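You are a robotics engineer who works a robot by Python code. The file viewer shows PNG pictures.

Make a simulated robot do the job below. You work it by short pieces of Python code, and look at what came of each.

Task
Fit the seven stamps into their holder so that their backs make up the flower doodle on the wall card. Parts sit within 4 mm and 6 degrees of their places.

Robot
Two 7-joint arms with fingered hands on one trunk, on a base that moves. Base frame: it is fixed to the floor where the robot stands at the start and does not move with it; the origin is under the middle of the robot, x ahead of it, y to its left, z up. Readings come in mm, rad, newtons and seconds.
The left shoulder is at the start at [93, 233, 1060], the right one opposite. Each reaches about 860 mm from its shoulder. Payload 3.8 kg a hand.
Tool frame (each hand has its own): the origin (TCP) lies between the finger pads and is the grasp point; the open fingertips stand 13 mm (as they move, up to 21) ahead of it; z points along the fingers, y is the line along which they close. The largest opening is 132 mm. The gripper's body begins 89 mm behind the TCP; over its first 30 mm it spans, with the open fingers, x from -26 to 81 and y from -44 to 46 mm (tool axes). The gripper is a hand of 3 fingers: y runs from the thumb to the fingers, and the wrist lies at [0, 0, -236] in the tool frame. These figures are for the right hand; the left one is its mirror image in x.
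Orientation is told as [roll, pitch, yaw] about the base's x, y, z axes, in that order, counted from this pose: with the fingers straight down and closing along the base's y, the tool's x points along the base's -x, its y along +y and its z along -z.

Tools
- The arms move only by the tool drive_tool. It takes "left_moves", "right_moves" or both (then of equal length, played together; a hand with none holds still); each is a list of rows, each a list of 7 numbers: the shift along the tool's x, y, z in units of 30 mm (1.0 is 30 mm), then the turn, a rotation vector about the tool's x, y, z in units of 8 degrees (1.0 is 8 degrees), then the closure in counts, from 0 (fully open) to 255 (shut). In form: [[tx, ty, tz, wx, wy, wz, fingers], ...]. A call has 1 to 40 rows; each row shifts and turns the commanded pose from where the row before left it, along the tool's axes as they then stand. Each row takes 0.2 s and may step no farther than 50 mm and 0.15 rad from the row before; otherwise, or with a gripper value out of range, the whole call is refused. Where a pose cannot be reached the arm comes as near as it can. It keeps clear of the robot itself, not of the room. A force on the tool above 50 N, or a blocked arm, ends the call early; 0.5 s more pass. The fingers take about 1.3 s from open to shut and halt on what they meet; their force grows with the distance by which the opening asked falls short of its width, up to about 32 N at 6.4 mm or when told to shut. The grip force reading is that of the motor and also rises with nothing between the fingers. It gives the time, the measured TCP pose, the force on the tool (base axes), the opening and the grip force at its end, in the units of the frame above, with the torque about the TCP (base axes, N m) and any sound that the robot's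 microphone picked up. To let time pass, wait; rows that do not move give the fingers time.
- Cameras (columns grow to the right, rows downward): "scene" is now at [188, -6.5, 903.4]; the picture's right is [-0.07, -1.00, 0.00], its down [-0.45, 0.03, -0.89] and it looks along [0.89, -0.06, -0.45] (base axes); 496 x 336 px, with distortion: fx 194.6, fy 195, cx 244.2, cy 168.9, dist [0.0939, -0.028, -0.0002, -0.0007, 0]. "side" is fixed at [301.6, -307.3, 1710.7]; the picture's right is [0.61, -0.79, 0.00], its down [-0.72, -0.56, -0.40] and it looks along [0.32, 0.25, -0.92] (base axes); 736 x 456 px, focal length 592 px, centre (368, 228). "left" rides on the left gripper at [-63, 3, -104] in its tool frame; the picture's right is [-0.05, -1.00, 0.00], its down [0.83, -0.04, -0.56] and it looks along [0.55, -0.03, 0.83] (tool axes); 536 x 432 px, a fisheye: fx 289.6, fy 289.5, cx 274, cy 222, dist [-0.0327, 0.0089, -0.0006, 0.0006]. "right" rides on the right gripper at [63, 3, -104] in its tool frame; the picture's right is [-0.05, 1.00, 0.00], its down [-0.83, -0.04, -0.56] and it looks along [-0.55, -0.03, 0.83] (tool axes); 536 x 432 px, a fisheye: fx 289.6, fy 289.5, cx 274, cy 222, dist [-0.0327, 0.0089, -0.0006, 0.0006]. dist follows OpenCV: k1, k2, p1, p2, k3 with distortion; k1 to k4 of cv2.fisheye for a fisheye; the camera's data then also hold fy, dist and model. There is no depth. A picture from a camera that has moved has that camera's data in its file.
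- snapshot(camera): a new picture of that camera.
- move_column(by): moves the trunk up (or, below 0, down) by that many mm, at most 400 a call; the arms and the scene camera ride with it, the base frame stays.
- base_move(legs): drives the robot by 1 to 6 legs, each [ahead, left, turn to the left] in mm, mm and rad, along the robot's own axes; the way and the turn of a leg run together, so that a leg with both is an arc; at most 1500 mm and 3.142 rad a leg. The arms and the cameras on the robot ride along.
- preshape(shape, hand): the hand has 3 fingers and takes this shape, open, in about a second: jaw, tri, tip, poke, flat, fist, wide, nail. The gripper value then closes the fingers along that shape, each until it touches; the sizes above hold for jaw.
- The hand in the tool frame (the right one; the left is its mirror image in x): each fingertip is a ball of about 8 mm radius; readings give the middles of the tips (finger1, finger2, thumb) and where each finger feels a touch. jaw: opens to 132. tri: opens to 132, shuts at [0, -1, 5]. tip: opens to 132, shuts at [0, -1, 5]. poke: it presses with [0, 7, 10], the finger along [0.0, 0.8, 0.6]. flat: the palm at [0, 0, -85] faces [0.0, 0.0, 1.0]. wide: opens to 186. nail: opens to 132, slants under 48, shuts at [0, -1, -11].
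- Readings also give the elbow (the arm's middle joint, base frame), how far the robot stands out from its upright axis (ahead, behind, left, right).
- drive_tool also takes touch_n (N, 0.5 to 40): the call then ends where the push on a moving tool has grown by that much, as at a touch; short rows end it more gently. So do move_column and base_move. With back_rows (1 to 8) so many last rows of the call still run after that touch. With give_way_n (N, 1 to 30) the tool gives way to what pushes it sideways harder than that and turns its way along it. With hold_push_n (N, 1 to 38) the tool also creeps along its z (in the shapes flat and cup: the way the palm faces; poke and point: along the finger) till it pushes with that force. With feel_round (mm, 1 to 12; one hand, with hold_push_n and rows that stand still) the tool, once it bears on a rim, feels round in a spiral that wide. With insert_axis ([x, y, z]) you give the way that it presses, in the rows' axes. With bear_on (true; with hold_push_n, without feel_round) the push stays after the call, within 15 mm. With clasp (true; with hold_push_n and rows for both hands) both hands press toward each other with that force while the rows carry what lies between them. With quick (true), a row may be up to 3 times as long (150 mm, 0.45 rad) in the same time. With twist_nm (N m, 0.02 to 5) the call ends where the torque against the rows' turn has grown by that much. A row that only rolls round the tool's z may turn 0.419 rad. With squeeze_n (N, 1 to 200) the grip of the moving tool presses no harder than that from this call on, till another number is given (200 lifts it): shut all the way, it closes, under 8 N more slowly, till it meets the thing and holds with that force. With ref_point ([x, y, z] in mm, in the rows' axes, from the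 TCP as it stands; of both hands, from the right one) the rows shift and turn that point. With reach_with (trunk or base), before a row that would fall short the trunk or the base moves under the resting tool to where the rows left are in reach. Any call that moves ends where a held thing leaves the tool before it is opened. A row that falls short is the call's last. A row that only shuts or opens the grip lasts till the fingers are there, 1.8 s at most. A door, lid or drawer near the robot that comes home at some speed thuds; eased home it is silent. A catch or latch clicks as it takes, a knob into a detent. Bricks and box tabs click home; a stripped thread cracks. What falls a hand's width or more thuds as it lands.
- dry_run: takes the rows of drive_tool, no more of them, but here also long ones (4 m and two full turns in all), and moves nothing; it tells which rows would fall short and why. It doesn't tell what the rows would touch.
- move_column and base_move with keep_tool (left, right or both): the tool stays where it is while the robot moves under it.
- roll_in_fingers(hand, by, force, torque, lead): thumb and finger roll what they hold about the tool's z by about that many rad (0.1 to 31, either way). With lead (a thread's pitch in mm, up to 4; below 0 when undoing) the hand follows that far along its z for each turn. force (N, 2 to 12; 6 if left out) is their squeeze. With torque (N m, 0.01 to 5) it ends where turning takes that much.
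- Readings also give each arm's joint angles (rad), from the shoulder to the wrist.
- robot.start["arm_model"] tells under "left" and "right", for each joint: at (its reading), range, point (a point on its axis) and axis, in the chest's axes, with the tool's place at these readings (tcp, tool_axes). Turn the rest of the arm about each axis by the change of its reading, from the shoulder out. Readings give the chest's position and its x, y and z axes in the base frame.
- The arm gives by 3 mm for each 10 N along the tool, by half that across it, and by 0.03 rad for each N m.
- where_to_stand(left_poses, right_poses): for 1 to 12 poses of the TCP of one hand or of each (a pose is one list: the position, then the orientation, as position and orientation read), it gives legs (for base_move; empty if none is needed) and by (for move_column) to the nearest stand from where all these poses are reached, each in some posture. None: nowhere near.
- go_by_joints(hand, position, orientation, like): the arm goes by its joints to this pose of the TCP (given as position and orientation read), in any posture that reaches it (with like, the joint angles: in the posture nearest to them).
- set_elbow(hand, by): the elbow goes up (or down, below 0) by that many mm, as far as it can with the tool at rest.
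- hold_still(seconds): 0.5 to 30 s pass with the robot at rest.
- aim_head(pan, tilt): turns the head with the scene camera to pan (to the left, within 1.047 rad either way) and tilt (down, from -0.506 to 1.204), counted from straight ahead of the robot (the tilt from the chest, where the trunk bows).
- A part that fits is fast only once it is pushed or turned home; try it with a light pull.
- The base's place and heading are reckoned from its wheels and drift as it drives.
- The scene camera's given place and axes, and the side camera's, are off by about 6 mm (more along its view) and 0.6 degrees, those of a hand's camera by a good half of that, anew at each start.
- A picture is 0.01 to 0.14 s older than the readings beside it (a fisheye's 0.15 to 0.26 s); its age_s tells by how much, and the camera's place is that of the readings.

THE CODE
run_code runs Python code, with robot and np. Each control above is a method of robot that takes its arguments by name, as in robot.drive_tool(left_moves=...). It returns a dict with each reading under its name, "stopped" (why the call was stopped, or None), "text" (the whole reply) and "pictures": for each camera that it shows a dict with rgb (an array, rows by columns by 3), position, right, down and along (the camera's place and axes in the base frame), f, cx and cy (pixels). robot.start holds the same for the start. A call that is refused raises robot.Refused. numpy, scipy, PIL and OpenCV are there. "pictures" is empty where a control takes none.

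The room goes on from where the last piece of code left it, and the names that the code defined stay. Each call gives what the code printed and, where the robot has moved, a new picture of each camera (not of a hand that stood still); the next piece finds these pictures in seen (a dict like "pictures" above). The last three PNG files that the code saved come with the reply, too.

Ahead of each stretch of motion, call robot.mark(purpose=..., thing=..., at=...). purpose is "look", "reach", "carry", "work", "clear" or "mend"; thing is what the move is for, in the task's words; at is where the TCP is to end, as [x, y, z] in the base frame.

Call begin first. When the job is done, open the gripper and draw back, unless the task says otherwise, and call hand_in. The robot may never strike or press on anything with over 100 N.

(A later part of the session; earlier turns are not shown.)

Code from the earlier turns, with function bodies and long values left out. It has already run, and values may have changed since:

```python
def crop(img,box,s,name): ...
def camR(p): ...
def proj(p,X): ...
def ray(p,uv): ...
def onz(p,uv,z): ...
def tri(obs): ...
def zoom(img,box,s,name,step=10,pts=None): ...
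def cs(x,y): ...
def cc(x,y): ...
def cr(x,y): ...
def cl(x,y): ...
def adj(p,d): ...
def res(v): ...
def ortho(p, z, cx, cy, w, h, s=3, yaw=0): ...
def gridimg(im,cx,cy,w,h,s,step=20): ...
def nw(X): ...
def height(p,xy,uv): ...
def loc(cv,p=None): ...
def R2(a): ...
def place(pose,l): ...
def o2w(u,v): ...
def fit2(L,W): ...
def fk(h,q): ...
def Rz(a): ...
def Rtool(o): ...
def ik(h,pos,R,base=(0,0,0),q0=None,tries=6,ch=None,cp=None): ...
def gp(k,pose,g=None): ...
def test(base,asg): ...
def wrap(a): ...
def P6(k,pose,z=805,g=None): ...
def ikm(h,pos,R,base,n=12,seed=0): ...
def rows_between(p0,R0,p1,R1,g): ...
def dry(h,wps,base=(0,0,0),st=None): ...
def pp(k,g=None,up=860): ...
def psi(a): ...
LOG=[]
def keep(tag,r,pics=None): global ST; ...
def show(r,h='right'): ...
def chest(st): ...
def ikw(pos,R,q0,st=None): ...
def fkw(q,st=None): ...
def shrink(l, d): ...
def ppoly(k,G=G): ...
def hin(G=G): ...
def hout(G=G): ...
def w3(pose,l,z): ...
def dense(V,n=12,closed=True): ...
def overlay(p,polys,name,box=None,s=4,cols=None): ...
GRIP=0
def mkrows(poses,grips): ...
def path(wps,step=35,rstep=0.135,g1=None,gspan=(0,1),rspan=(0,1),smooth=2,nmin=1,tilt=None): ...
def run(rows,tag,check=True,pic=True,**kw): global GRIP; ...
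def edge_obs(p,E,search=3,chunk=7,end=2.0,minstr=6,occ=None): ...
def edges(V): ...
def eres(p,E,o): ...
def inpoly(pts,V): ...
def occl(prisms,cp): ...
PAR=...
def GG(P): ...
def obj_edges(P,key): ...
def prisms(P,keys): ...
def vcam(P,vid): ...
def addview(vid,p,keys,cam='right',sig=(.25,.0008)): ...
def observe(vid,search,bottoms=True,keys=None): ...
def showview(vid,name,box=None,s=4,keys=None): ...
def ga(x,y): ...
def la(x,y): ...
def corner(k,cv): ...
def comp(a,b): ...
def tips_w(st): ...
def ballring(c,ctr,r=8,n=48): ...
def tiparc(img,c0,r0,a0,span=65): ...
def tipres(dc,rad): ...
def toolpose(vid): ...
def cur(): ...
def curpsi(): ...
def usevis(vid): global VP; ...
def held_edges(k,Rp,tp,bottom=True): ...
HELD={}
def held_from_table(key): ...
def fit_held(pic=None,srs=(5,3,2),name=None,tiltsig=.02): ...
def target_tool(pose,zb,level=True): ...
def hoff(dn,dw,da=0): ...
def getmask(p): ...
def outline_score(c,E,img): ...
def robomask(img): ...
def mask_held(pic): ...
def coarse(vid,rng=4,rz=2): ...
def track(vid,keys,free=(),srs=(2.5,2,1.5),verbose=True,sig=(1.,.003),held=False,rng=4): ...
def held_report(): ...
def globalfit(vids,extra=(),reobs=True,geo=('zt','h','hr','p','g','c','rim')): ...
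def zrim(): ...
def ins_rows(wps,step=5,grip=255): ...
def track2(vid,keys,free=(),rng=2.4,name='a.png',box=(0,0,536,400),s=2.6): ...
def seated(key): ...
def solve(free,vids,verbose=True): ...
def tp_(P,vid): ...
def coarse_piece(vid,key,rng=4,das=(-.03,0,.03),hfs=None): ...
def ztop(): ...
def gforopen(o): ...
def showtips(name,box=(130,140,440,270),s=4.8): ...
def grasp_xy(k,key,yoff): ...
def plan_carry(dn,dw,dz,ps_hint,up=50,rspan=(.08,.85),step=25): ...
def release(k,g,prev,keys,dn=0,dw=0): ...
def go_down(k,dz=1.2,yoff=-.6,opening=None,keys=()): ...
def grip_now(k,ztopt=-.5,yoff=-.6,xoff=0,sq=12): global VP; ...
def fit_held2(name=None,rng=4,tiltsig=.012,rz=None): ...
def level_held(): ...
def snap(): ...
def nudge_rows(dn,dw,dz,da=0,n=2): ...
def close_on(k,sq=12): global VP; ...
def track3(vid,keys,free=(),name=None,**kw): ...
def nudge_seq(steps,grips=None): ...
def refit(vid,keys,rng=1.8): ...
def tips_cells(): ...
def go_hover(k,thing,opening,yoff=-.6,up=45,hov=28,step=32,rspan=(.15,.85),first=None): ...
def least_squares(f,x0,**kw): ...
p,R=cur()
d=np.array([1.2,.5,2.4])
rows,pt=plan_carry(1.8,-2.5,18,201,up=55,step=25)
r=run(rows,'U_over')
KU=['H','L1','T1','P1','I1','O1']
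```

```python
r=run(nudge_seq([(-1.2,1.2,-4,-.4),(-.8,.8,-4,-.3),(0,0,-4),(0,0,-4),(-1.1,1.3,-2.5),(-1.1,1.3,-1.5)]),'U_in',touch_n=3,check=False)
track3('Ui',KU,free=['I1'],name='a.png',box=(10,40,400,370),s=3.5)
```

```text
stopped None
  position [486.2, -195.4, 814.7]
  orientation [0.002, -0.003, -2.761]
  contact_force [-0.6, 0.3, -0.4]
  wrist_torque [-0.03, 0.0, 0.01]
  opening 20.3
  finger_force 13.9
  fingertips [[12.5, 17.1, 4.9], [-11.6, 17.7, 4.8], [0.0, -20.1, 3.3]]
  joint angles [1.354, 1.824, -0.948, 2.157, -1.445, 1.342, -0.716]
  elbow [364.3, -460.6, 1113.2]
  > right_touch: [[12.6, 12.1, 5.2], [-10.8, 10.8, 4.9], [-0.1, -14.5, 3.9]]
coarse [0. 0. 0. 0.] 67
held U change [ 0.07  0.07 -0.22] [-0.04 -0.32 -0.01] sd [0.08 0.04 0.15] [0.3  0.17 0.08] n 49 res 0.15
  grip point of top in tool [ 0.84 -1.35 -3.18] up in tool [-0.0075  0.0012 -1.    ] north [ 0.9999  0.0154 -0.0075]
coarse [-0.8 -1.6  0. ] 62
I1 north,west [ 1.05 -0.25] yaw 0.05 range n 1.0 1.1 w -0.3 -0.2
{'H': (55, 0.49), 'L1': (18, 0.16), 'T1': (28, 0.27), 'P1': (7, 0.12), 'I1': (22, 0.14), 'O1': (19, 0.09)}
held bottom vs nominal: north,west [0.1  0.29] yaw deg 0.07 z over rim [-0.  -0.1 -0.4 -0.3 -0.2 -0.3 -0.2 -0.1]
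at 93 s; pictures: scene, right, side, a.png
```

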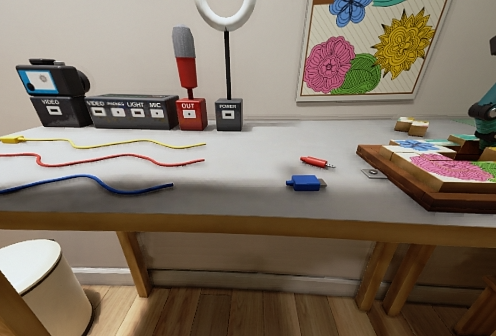

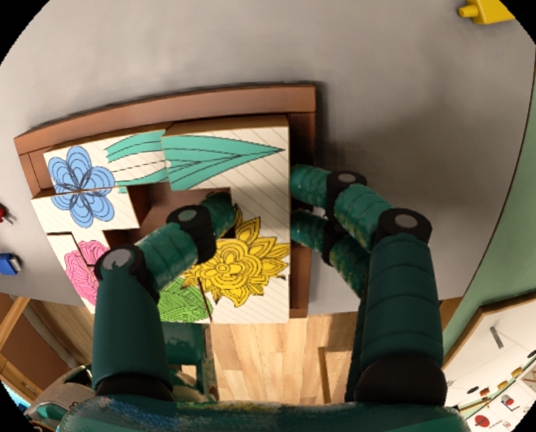

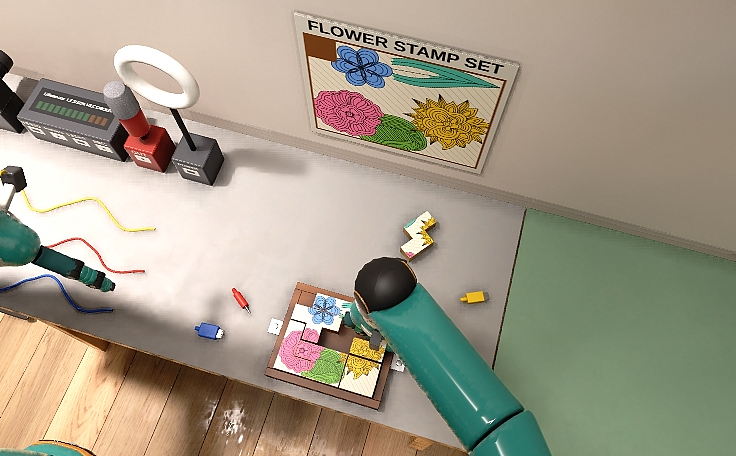

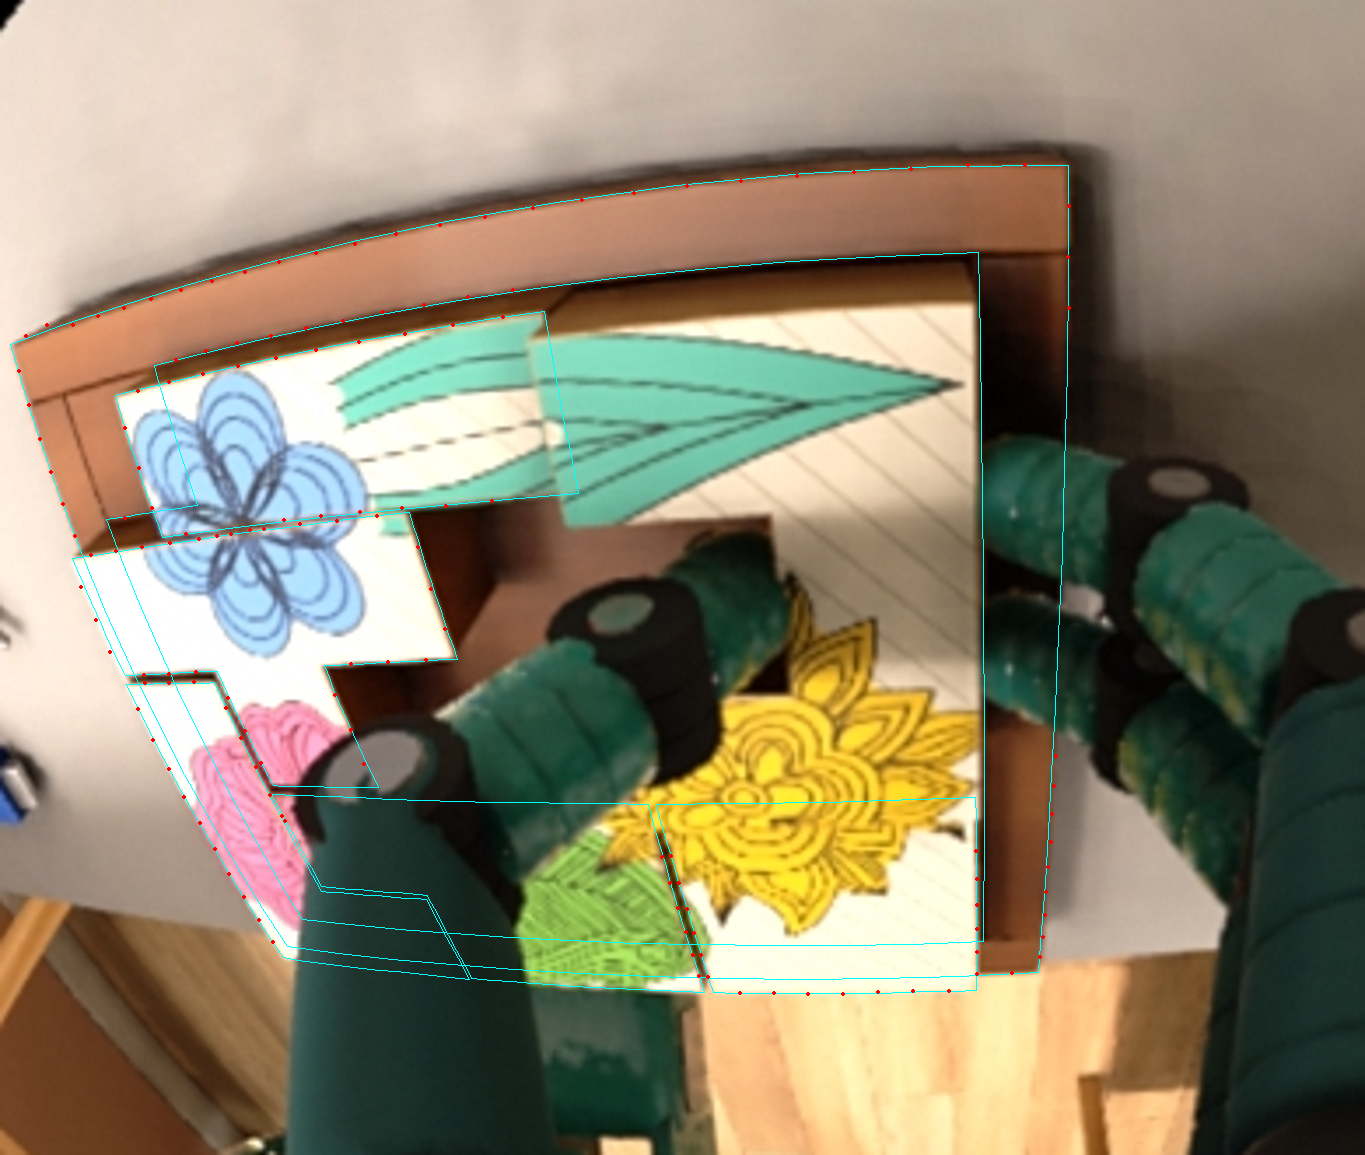

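```python
r=run(nudge_seq([(0,0,-2),(0,-.8,-1.2),(0,-.8,0),(0,-.7,0)]),'U_in2',touch_n=3,check=False)
track3('Ui2',KU,free=['I1','T1'])
```

```text
stopped None
  position [487.2, -196.5, 810.5]
  orientation [0.002, -0.002, -2.763]
  contact_force [0.3, 0.8, -0.4]
  wrist_torque [0.01, -0.01, 0.01]
  opening 20.3
  finger_force 14.4
  fingertips [[12.5, 17.1, 4.9], [-11.6, 17.7, 4.8], [0.0, -20.1, 3.3]]
  joint angles [1.346, 1.826, -0.951, 2.155, -1.449, 1.333, -0.721]
  elbow [361.8, -462.4, 1117.0]
  > right_touch: [[11.9, 12.9, 4.7], [-11.2, 11.3, 4.4], [-0.6, -14.5, 3.7]]
coarse [0. 0. 0. 0.] 66
held U change [-0.15 -0.02  0.32] [ 0.29 -0.35  0.03] sd [0.08 0.03 0.14] [0.3  0.17 0.08] n 50 res 0.16
  grip point of top in tool [ 0.68 -1.37 -2.76] up in tool [-0.0014  0.0063 -1.    ] north [ 0.9999  0.0161 -0.0013]
coarse [-0.8 -0.  -1. ] 61
I1 north,west [1.18 0.14] yaw -0.02 range n 1.2 1.2 w 0.1 0.1
T1 north,west [1.27 0.21] yaw 0.79 range n 0.7 1.8 w -0.1 0.6
{'H': (55, 0.29), 'L1': (19, 0.1), 'T1': (26, 0.09), 'P1': (8, 0.19), 'I1': (23, 0.14), 'O1': (19, 0.18)}
held bottom vs nominal: north,west [ 0.01 -0.88] yaw deg -0.02 z over rim [-3.4 -3.7 -3.5 -3.2 -3.3 -3.4 -3.5 -3.4]
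at 94 s; pictures: scene, right, side
```

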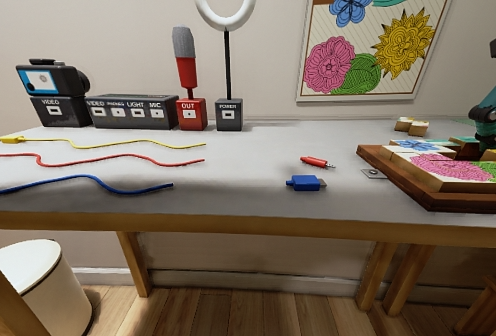

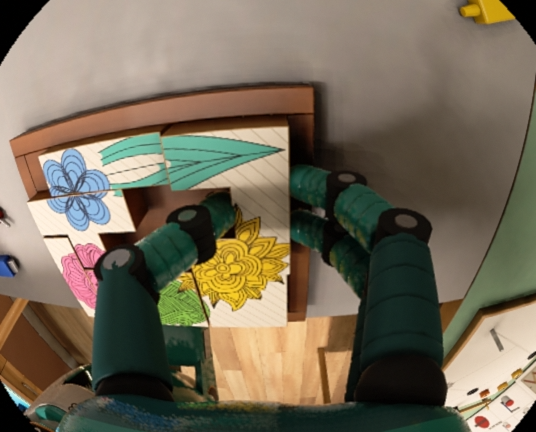

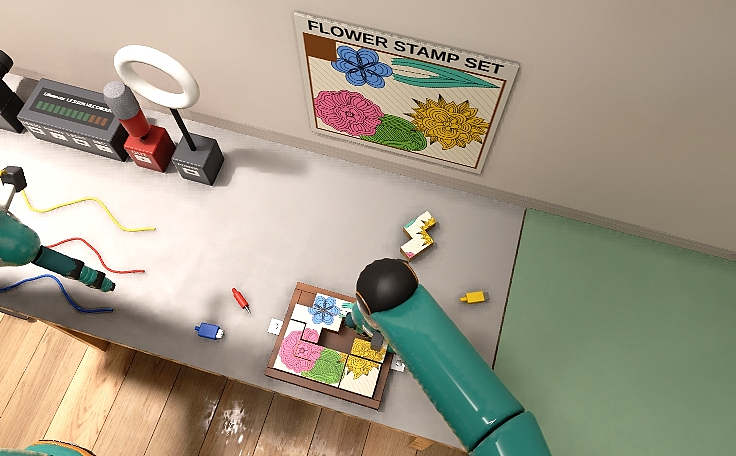

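```python
robot.mark(purpose='clear',thing='U-shaped stamp (yellow flower, teal tip)',at=[487,-196,811])
SAVE={k:PAR[k].copy() for k in ['L1','P1','O1']}
release('U',195,'Ui2',list(KU),0,-.9)
showview('Ur','a.png',(0,40,400,370),3.5)
```

```text
stopped None
  position [487.4, -196.7, 810.8]
  orientation [0.002, -0.002, -2.763]
  contact_force [0.4, -0.6, 0.3]
  wrist_torque [0.0, 0.0, -0.03]
  opening 29.4
  finger_force 0.0
  fingertips [[12.1, 22.6, 6.7], [-11.3, 23.1, 6.1], [-0.2, -24.6, 3.9]]
  joint angles [1.346, 1.826, -0.951, 2.154, -1.449, 1.333, -0.721]
  elbow [361.8, -462.4, 1117.0]
coarse [ 0.  -0.8  0. ] 64
coarse U1 [ 0.02  0.6  -0.6 ] 6.503745628808311 87
v_Ur [-0.6051 -0.3959  2.041   0.0003 -0.     -0.001 ] +- [0.205 0.253 0.138 0.001 0.001 0.001]
L1 [ 438.5223 -143.2395    0.3673] +- [0.407 0.272 0.006]
T1 [ 440.2662 -143.2053    0.3767] +- [0.158 0.126 0.003]
P1 [ 438.2551 -142.9221    0.3604] +- [0.352 0.244 0.007]
I1 [ 439.6187 -143.292     0.363 ] +- [0.11  0.171 0.002]
O1 [ 438.0459 -143.4898    0.3639] +- [0.269 0.11  0.004]
U1 [ 439.3226 -144.6121    0.3644] +- [0.126 0.148 0.002]
Ur {'H': (64, 0.3), 'L1': (18, 0.06), 'T1': (25, 0.09), 'P1': (9, 0.09), 'I1': (26, 0.12), 'O1': (28, 0.08), 'U1': (22, 0.11)}
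L1 north,west [0.06 0.8 ] yaw 0.07 range n 0.0 0.1 w 0.8 0.9
T1 north,west [1.35 0.39] yaw 0.61 range n 0.9 1.8 w 0.1 0.7
P1 north,west [0.08 1.45] yaw -0.33 range n -0.2 0.3 w 1.3 1.6
I1 north,west [1.17 0.24] yaw -0.18 range n 1.0 1.3 w 0.2 0.3
O1 north,west [-0.53  0.86] yaw -0.13 range n -0.6 -0.5 w 0.8 0.9
U1 north,west [ 0.3  -0.77] yaw -0.1 range n 0.2 0.3 w -0.8 -0.7
at 95 s; pictures: scene, right, side, a.png
```

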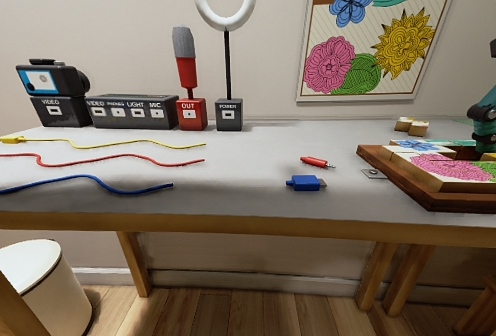

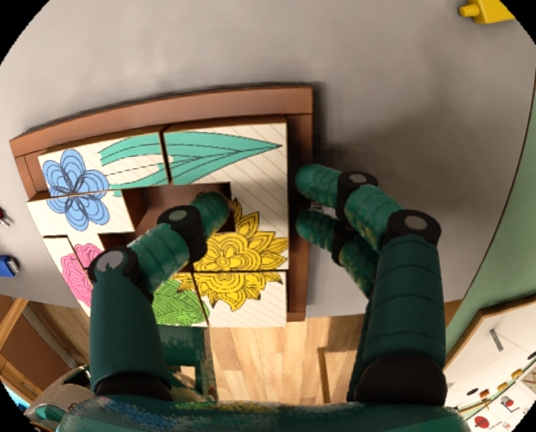

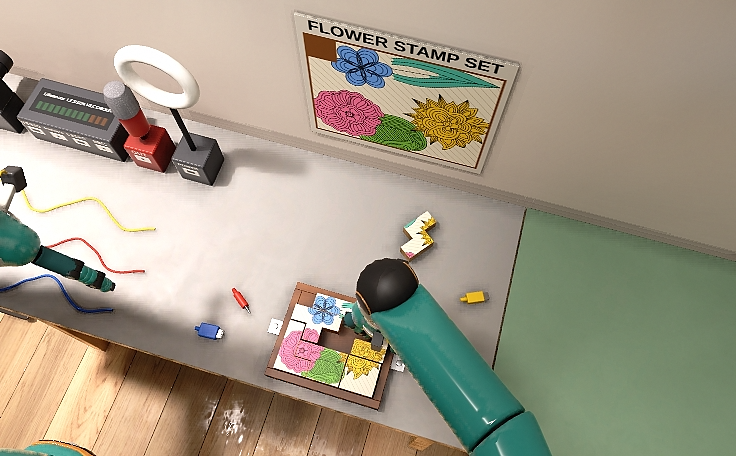

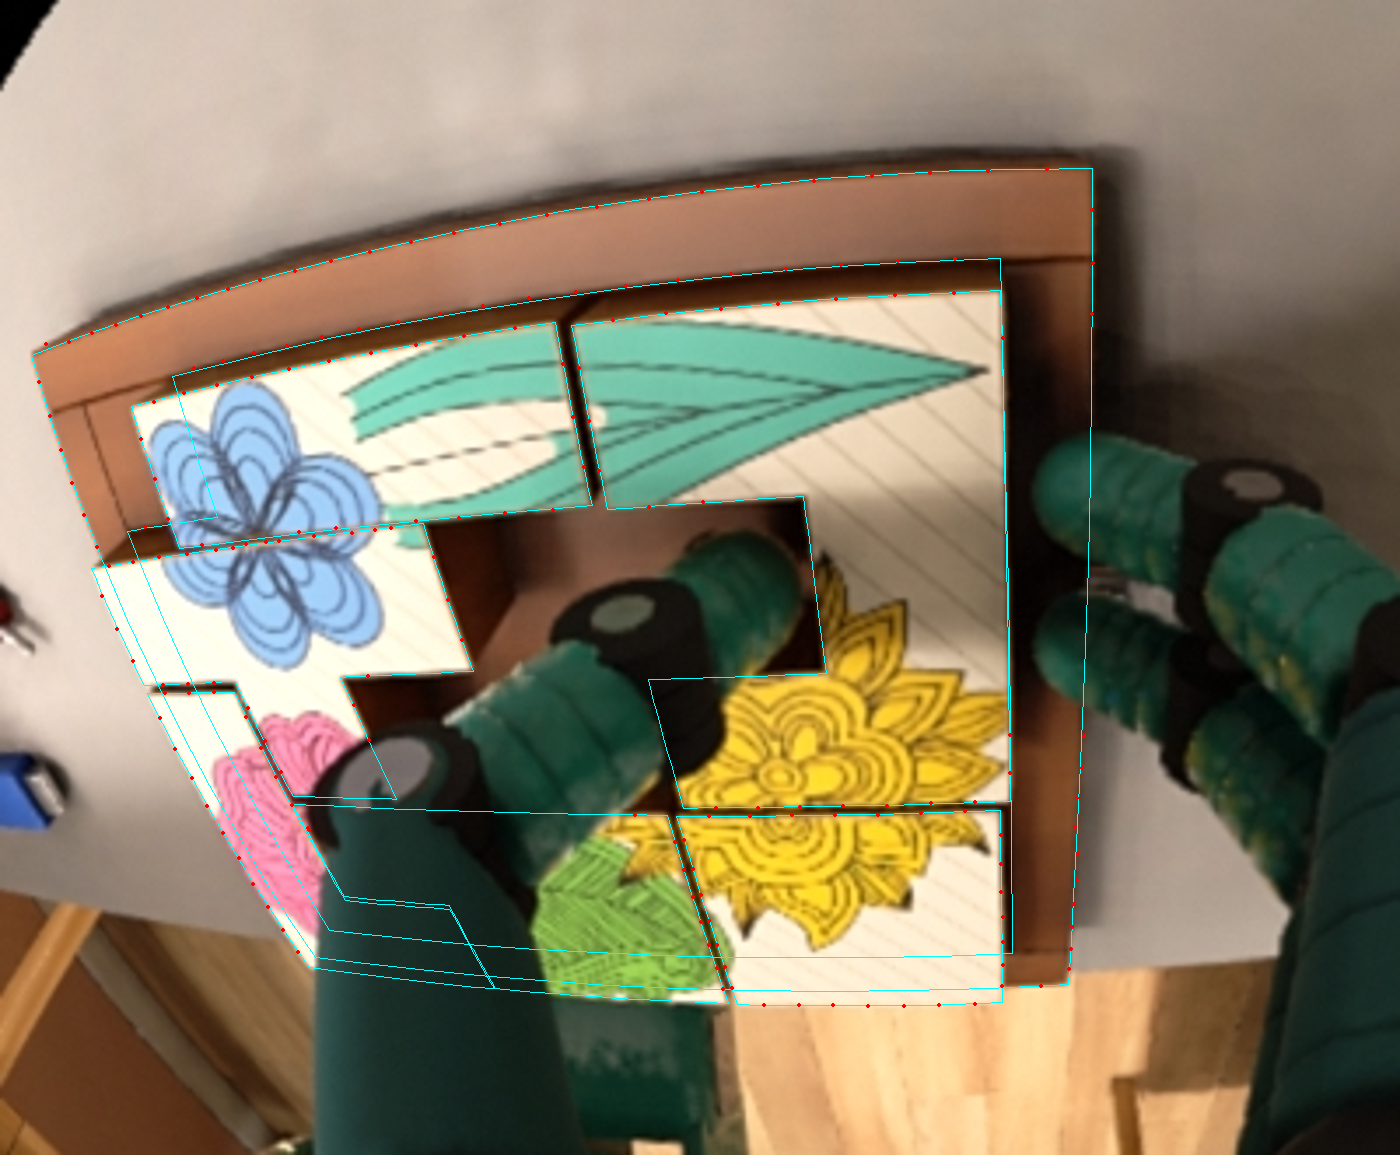

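```python
PAR.update(SAVE)
r=go_hover('S','S-shaped stamp (yellow petals)',66,yoff=-.5,up=42,first=None)
if r:
    track('Sh',['S0','H'],rng=4);solve(['S0','v_Sh'],['Sh']);usevis('Sh')
    showview('Sh','a.png',(0,0,536,400),2.6);held_from_table('S0');fit_held2(rng=1.6)
```

```text
8 rows to [ 660.4 -139.9] 163.3
stopped None
  position [660.8, -141.4, 831.4]
  orientation [-0.005, -0.001, 2.846]
  contact_force [0.1, -0.1, 0.1]
  wrist_torque [0.01, 0.01, -0.02]
  opening 64.7
  finger_force 0.1
  fingertips [[12.2, 39.7, 6.6], [-12.4, 39.6, 6.2], [0.1, -41.1, 4.1]]
  joint angles [1.602, 1.34, -0.958, 1.326, -1.59, 1.628, -0.415]
  elbow [445.2, -348.9, 1051.4]
coarse [ 0.8 -3.2 -2. ] 41
v_Sh [ 1.7088 -2.3109 -0.838   0.0024  0.0095 -0.0095] +- [0.275 0.25  0.284 0.001 0.001 0.001]
Sh {'S0': (17, 0.47), 'H': (62, 0.21)}
S0 [ 648.9682 -149.6811    1.2668] +- [0.369 0.376 0.004]
v_Sh [ 2.1353 -2.6984 -1.7186  0.0029  0.0085 -0.0084] +- [0.573 0.319 0.564 0.001 0.002 0.002]
Sh {'S0': (17, 0.33), 'H': (62, 0.16)}
coarse [0.  1.6 0.8 1.6] 40
held S change [-1.33 -0.37  4.96] [-0.12  0.04 -1.7 ] sd [0.15 0.04 0.3 ] [0.52 0.57 0.11] n 37 res 0.17
  grip point of top in tool [-3.59 -3.78 34.38] up in tool [-0.0016 -0.0008 -1.    ] north [-0.0076 -1.      0.0008]
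at 97 s; pictures: scene, right, side, a.png
```

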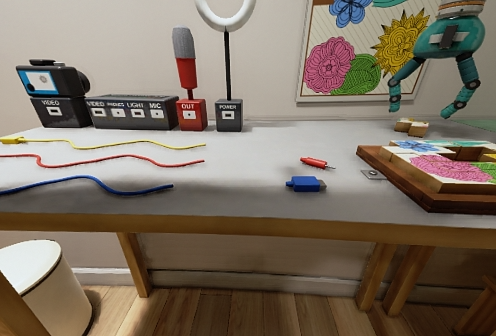

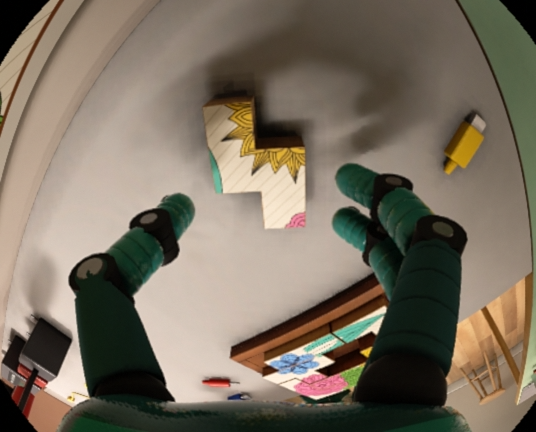

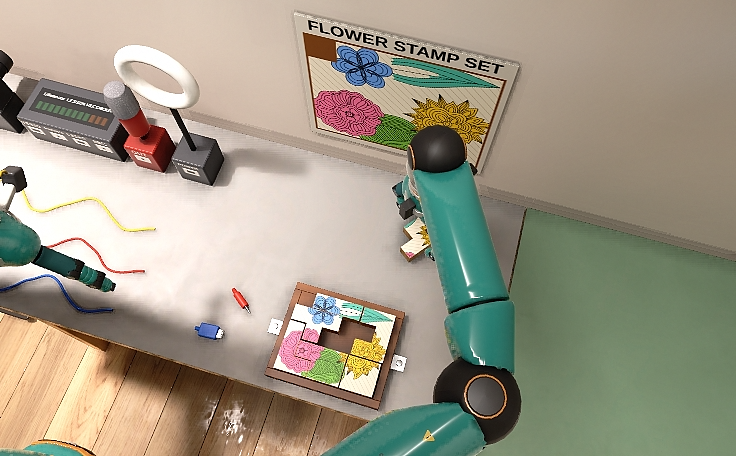

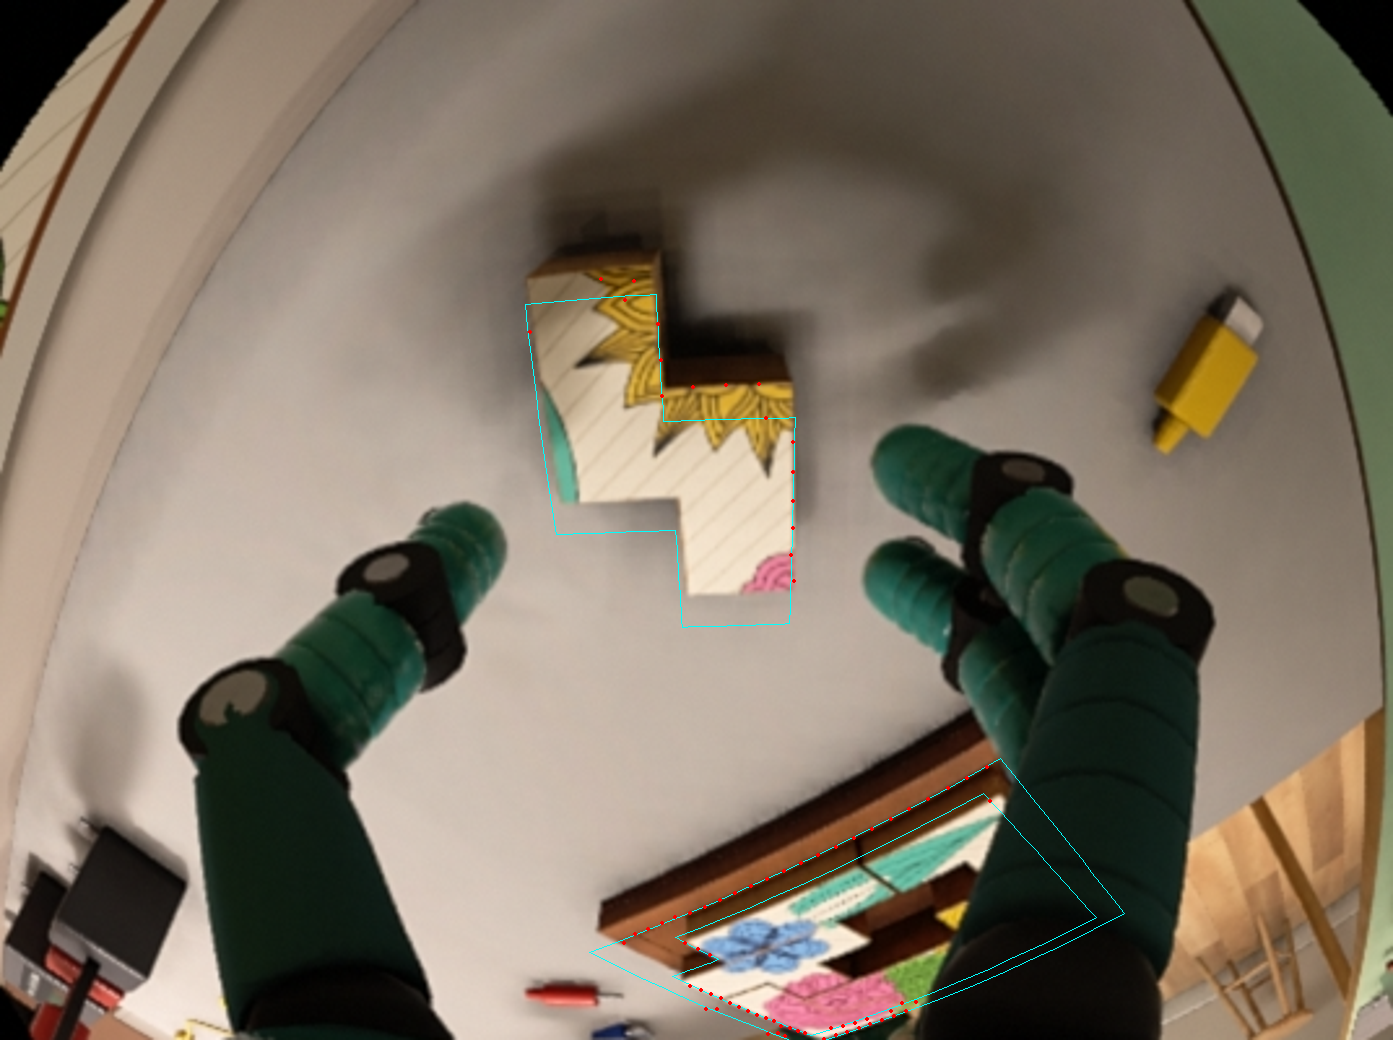

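```python
PAR['S0']=np.array([648.39,-149.29,1.2797])
track('Sh',['S0'],rng=5.6);usevis('Sh')
showview('Sh','a.png',(120,50,420,300),4);held_from_table('S0');fit_held2(rng=1.6);print(cur()[0])
```

```text
coarse [-4.8 -0.8  2. ] 50
v_Sh [ 2.4285  4.2701 -3.3095 -0.0041  0.002   0.0013] +- [0.415 0.414 0.276 0.002 0.002 0.002]
Sh {'S0': (35, 0.22)}
coarse [0.  0.  0.  0.8] 72
held S change [-0.22 -0.03 -0.09] [-0.25 -0.61 -0.19] sd [0.11 0.04 0.25] [0.4  0.28 0.11] n 48 res 0.16
  grip point of top in tool [ 0.85 -3.78 34.16] up in tool [ 0.0028 -0.0034 -1.    ] north [-0.006  -1.      0.0034]
[ 658.72632307 -142.71211492  835.4493613 ]
at 97 s; pictures: a.png
```

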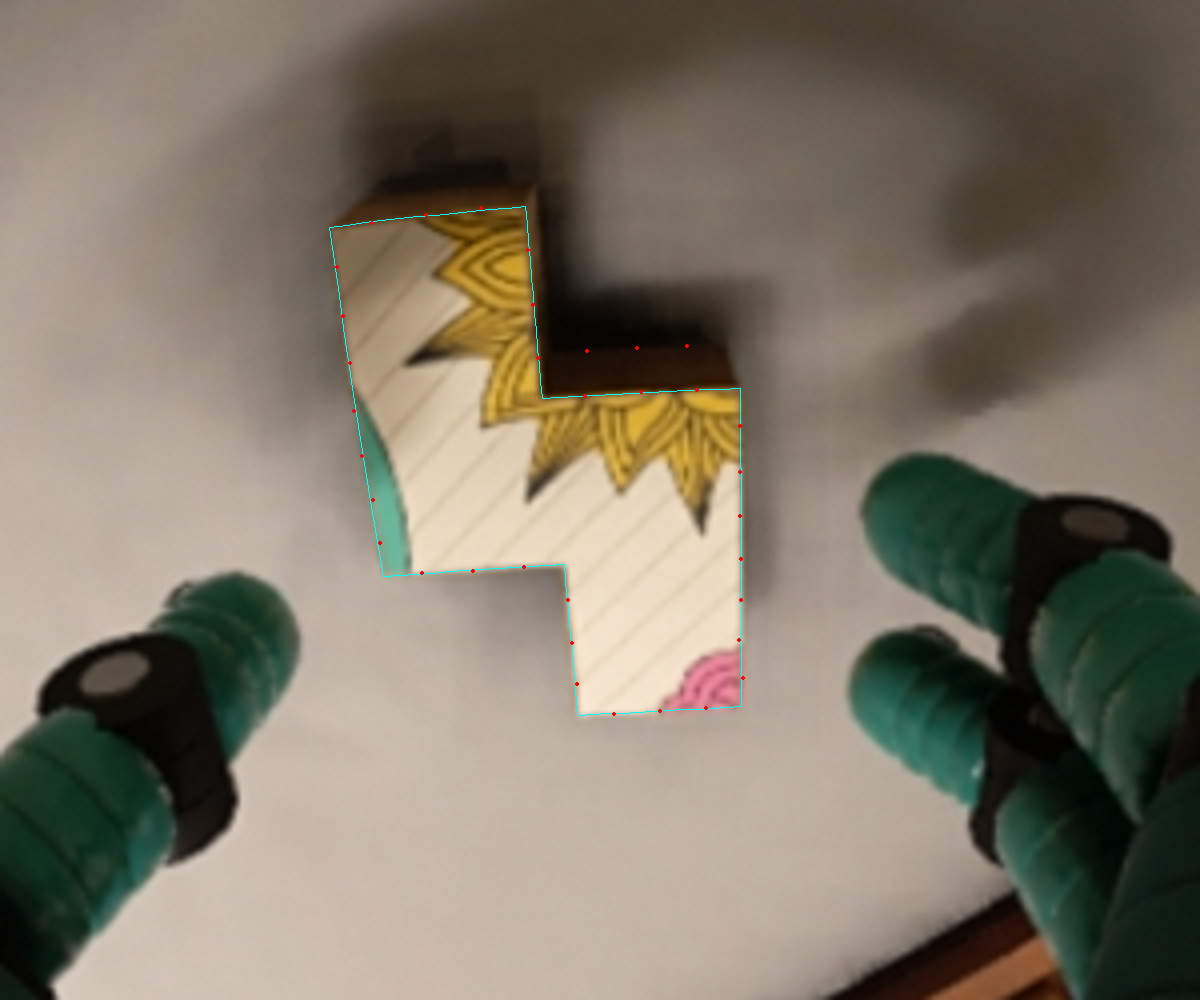

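```python
old=LOG[-1][2]['right'];new=snap();print(old['position'],new['position']);LOG[-1][2]['right']=new
track('Sh',['S0'],rng=5.6);held_from_table('S0');fit_held2(rng=1.6);print(cur()[0],ST['chest position'],[ (l[0],l[1]['chest position'][2]) for l in LOG[-6:]])
```

```text
[ 721.4 -162.3  933.8] [ 721.4 -162.3  933.8]
coarse [-4.8 -0.8  2. ] 49
v_Sh [ 2.4247  4.276  -3.3344 -0.0041  0.002   0.0013] +- [0.415 0.414 0.277 0.002 0.002 0.002]
Sh {'S0': (35, 0.22)}
coarse [0.  0.  0.  0.8] 71
held S change [-0.23 -0.03 -0.07] [-0.24 -0.6  -0.19] sd [0.11 0.04 0.25] [0.39 0.28 0.11] n 48 res 0.16
  grip point of top in tool [ 0.84 -3.78 34.19] up in tool [ 0.0027 -0.0034 -1.    ] north [-0.006  -1.      0.0034]
[ 658.73665933 -142.71294674  835.47260135] [-8.8, -42.5, 1053.7] [('U_grip', 1052.2), ('U_over', 1052.2), ('U_in', 1052.2), ('U_in2', 1052.2), ('U_rel', 1052.2), ('S_hover', 1053.7)]
at 97 s; pictures: none, as the robot has not moved
```

```python
go_down('S',dz=2.0,yoff=-.5)
held_from_table('S0');fit_held2('a.png',rng=2.4)
```

```text
stopped None
  position [663.4, -139.5, 802.5]
  orientation [0.003, 0.007, 2.847]
  contact_force [-0.5, -0.7, -0.7]
  wrist_torque [-0.05, -0.01, -0.03]
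  opening 64.7
  finger_force 0.1
  fingertips [[12.2, 39.7, 6.6], [-12.4, 39.6, 6.2], [-0.7, -41.1, 3.4]]
  joint angles [1.564, 1.309, -0.974, 1.318, -1.62, 1.574, -0.408]
  elbow [447.7, -343.3, 1039.3]
coarse [-0.6 -0.6 -1. ] 58
v_Sd [ 0.5893 -0.3046  1.1912 -0.0007  0.0012 -0.0012] +- [0.326 0.315 0.177 0.002 0.002 0.002]
Sd {'S0': (36, 0.25)}
error in tool axes [ 2.37 -1.75  4.36] -0.21
coarse [0. 0. 0. 0.] 74
held S change [-0.02  0.01 -0.03] [-0.2   0.15 -0.07] sd [0.09 0.04 0.16] [0.28 0.2  0.09] n 48 res 0.21
  grip point of top in tool [-2.4   1.26 -2.38] up in tool [ 0.0042  0.0007 -1.    ] north [-0.0049 -1.     -0.0007]
at 98 s; pictures: scene, right, side, a.png
```

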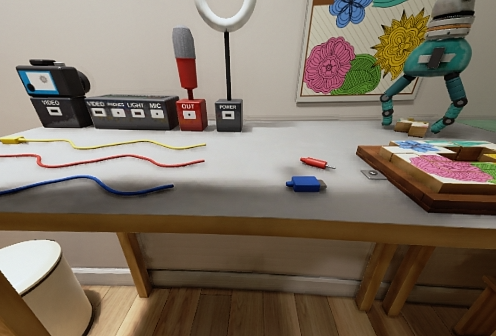

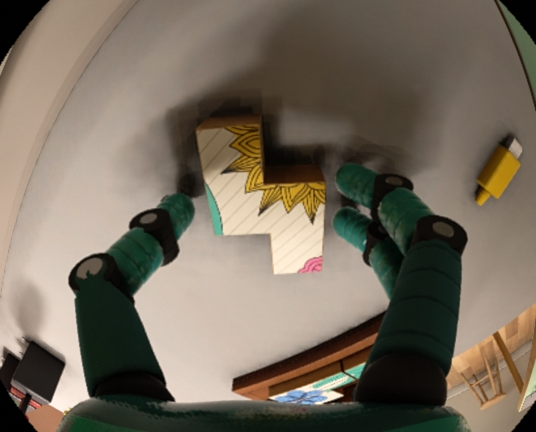

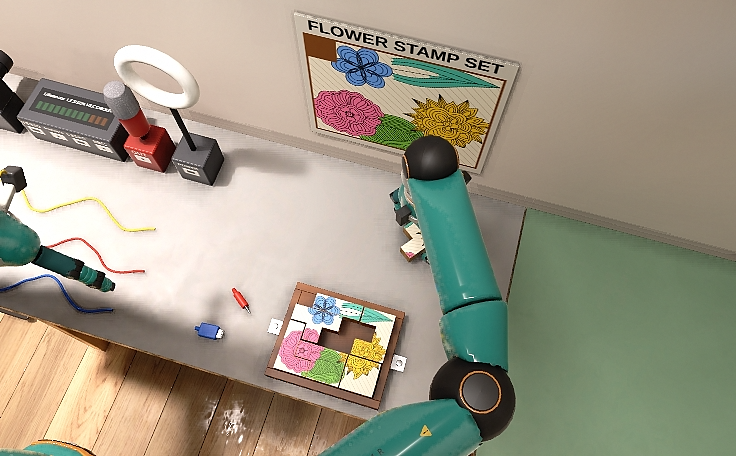

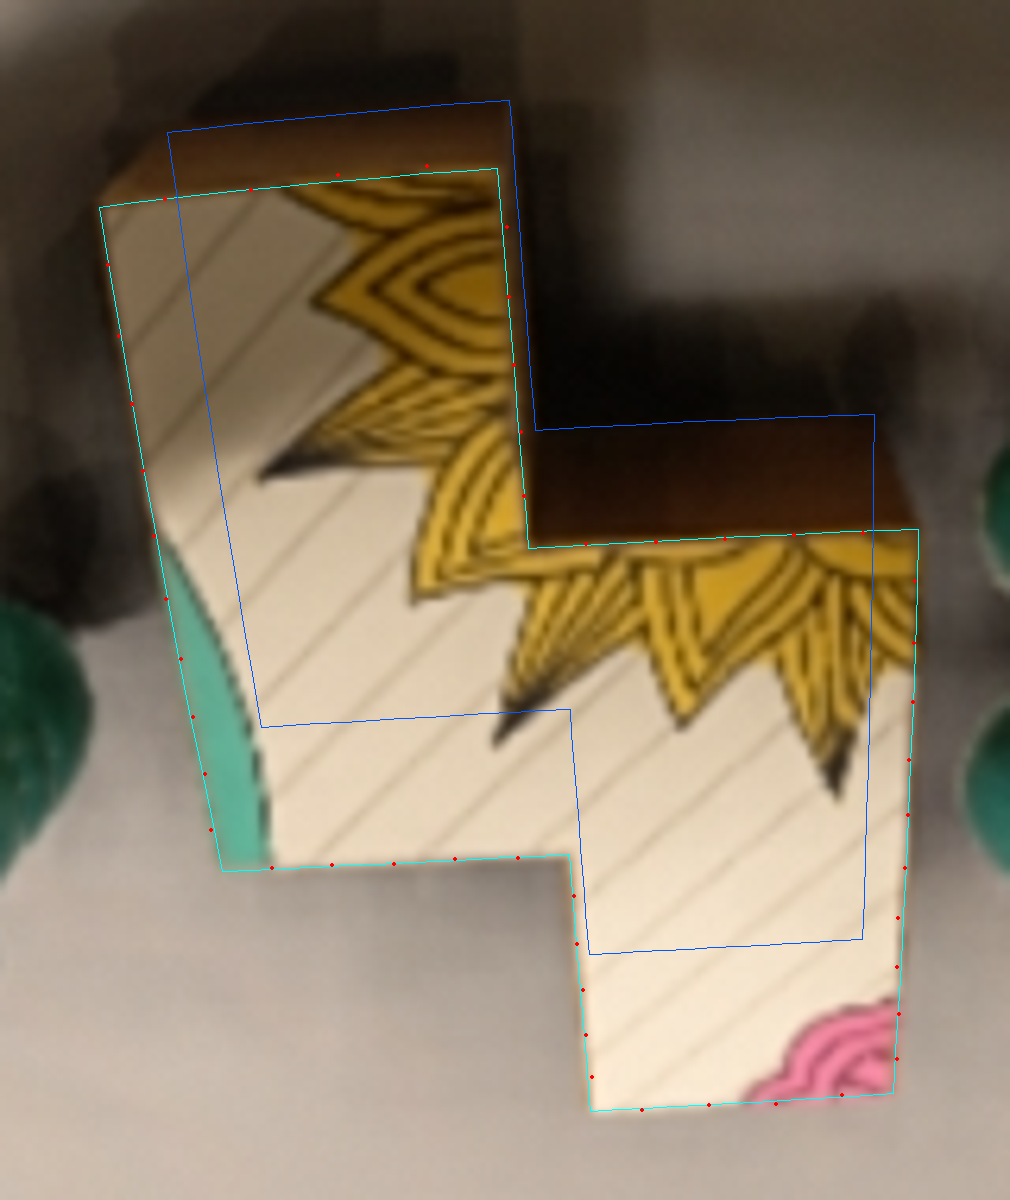

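```python
print([(l[0],l[1]['clock']) for l in LOG[-5:]])
r=robot.hold_still(seconds=.5);print(r['clock'],r['right_position'])
keep('S_still',r,{'right':robot.snapshot(camera='right')['pictures']['right']})
track('Sd',['S0'],rng=3.2);held_from_table('S0');fit_held2(rng=2.4)
```

```text
[('U_in', 92.6), ('U_in2', 93.7), ('U_rel', 94.8), ('S_hover', 96.8), ('S_down', 97.9)]
98.4 [663.3, -139.7, 802.4]
coarse [-0.8 -0.  -2. ] 56
v_Sd [ 0.3881 -0.2936  1.2401  0.0007 -0.0007 -0.0011] +- [0.332 0.311 0.176 0.002 0.002 0.002]
Sd {'S0': (35, 0.21)}
coarse [0. 0. 0. 0.] 73
held S change [-0.02 -0.04  0.03] [-0.37  0.11 -0.03] sd [0.09 0.04 0.15] [0.29 0.19 0.1 ] n 47 res 0.21
  grip point of top in tool [-2.54  1.44 -2.58] up in tool [ 0.0067 -0.0041 -1.    ] north [-0.005 -1.     0.004]
at 98 s; pictures: scene, side
```

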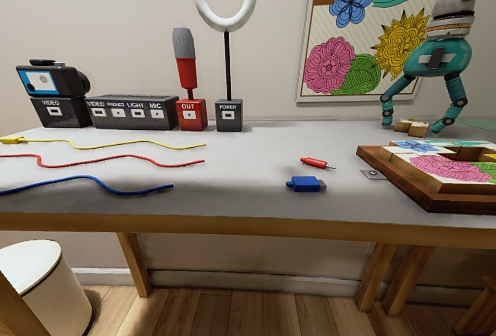

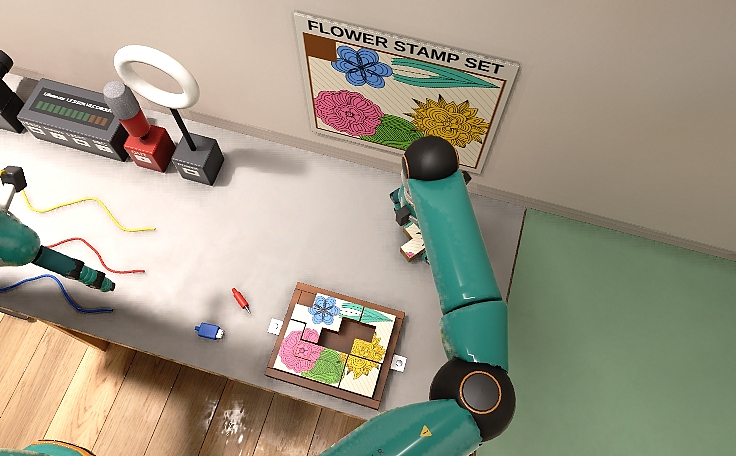

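```python
def snap(): return robot.snapshot(camera='right')['pictures']['right']
def still(g,n=2): return [[0,0,0,0,0,0,g]]*n
p,R=cur();d=np.array([-2.6,1.2,-2.7])
r=run([[*map(float,d/30),0,0,0,GRIP],[0,0,0,0,0,0,255]],'S_grip',check=False,squeeze_n=12)
VP=(ST,p+R@d,R);HELD['t']=HELD['t']-d;fit_held2('a.png',rng=3.2)
```

```text
stopped None
  position [659.9, -138.0, 804.0]
  orientation [0.003, 0.007, 2.847]
  contact_force [0.2, -0.2, 0.0]
  wrist_torque [0.01, -0.01, 0.0]
  opening 45.8
  finger_force 12.1
  fingertips [[12.6, 31.2, 5.2], [-11.9, 31.3, 5.4], [0.0, -32.1, 3.9]]
  joint angles [1.562, 1.319, -0.972, 1.335, -1.616, 1.578, -0.401]
  elbow [445.6, -346.2, 1039.4]
  > right_touch: [[11.0, 25.1, 4.7], [-12.1, 24.7, 4.8], [0.0, -25.3, 3.9]]
coarse [ 0.  -0.8 -0.8 -0. ] 75
held S change [ 0.23 -0.04 -0.62] [ 0.11 -0.26 -0.03] sd [0.09 0.04 0.16] [0.3  0.2  0.09] n 47 res 0.19
  grip point of top in tool [-0.51 -0.6  -0.51] up in tool [ 0.0112 -0.0022 -0.9999] north [-0.0056 -1.      0.0022]
at 100 s; pictures: scene, right, side, a.png
```

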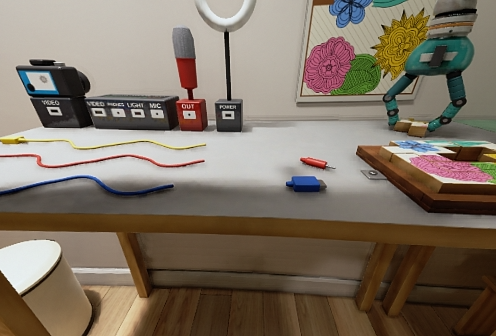

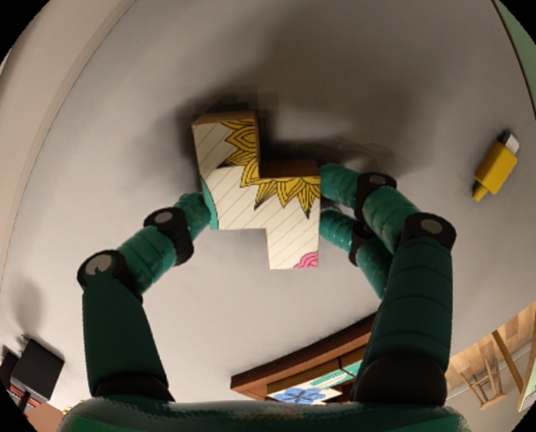

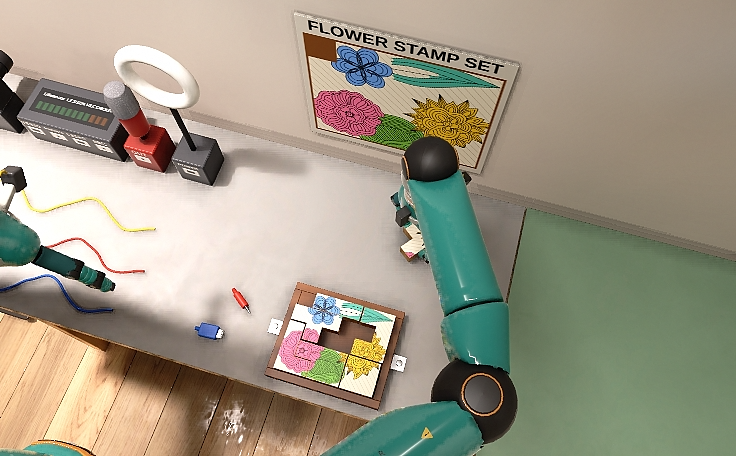

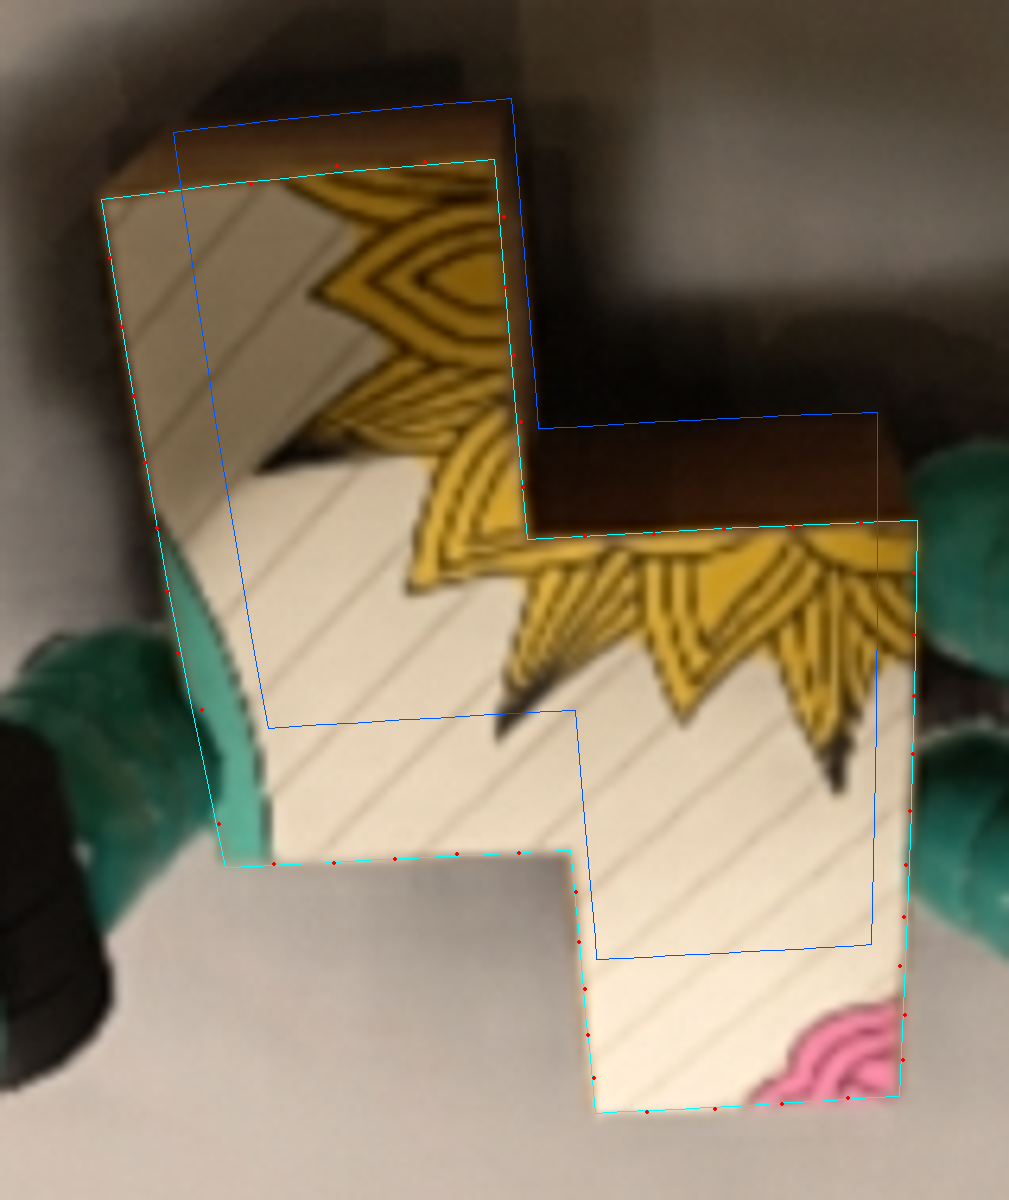

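```python
rows,pt=plan_carry(0.1,-.4,20,111,up=55,step=25)
robot.mark(purpose='carry',thing='S-shaped stamp (yellow petals)',at=[float(pt[0]),float(pt[1]),821])
r=run(rows+still(255),'S_over')
KS=['H','L1','T1','P1','I1','O1','U1']
if r: track3('So',KS,name='a.png',box=(60,20,440,370),s=3.5)
```

```text
target [ 453.9 -148.7  835.9] 110.7 tilt [-0.0097 -0.006  -0.    ]
stopped None
  position [451.8, -148.5, 838.8]
  orientation [0.001, -0.003, 1.936]
  contact_force [0.1, -0.5, -0.2]
  wrist_torque [-0.03, 0.04, -0.01]
  opening 45.6
  finger_force 12.2
  fingertips [[12.6, 31.2, 5.2], [-12.5, 31.0, 6.8], [0.0, -32.1, 3.9]]
  joint angles [1.41, 1.705, -0.855, 2.253, -1.443, 1.475, 1.084]
  elbow [383.7, -440.4, 1097.6]
  > right_touch: [[11.7, 25.1, 4.5], [-12.1, 25.0, 6.2], [-0.7, -25.5, 4.7]]
coarse [ 0.  -0.8  0.   1.6] 61
held S change [ 0.51 -0.09 -1.15] [ 0.23  0.37 -0.16] sd [0.09 0.04 0.16] [0.32 0.22 0.12] n 44 res 0.22
  grip point of top in tool [-0.81 -0.68 -0.04] up in tool [ 0.0048  0.0017 -1.    ] north [-0.0083 -1.     -0.0017]
coarse [ 0.8  0.8 -2. ] 55
{'H': (74, 0.2), 'L1': (13, 0.28), 'T1': (12, 0.43), 'P1': (10, 0.19), 'I1': (11, 0.14), 'O1': (28, 0.18), 'U1': (31, 0.17)}
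held bottom vs nominal: north,west [-1.75  2.52] yaw deg 0.53 z over rim [19.3 18.7 18.7 18.9 18.9 19.4 19.5 19.2]
at 103 s; pictures: scene, right, side, a.png
```

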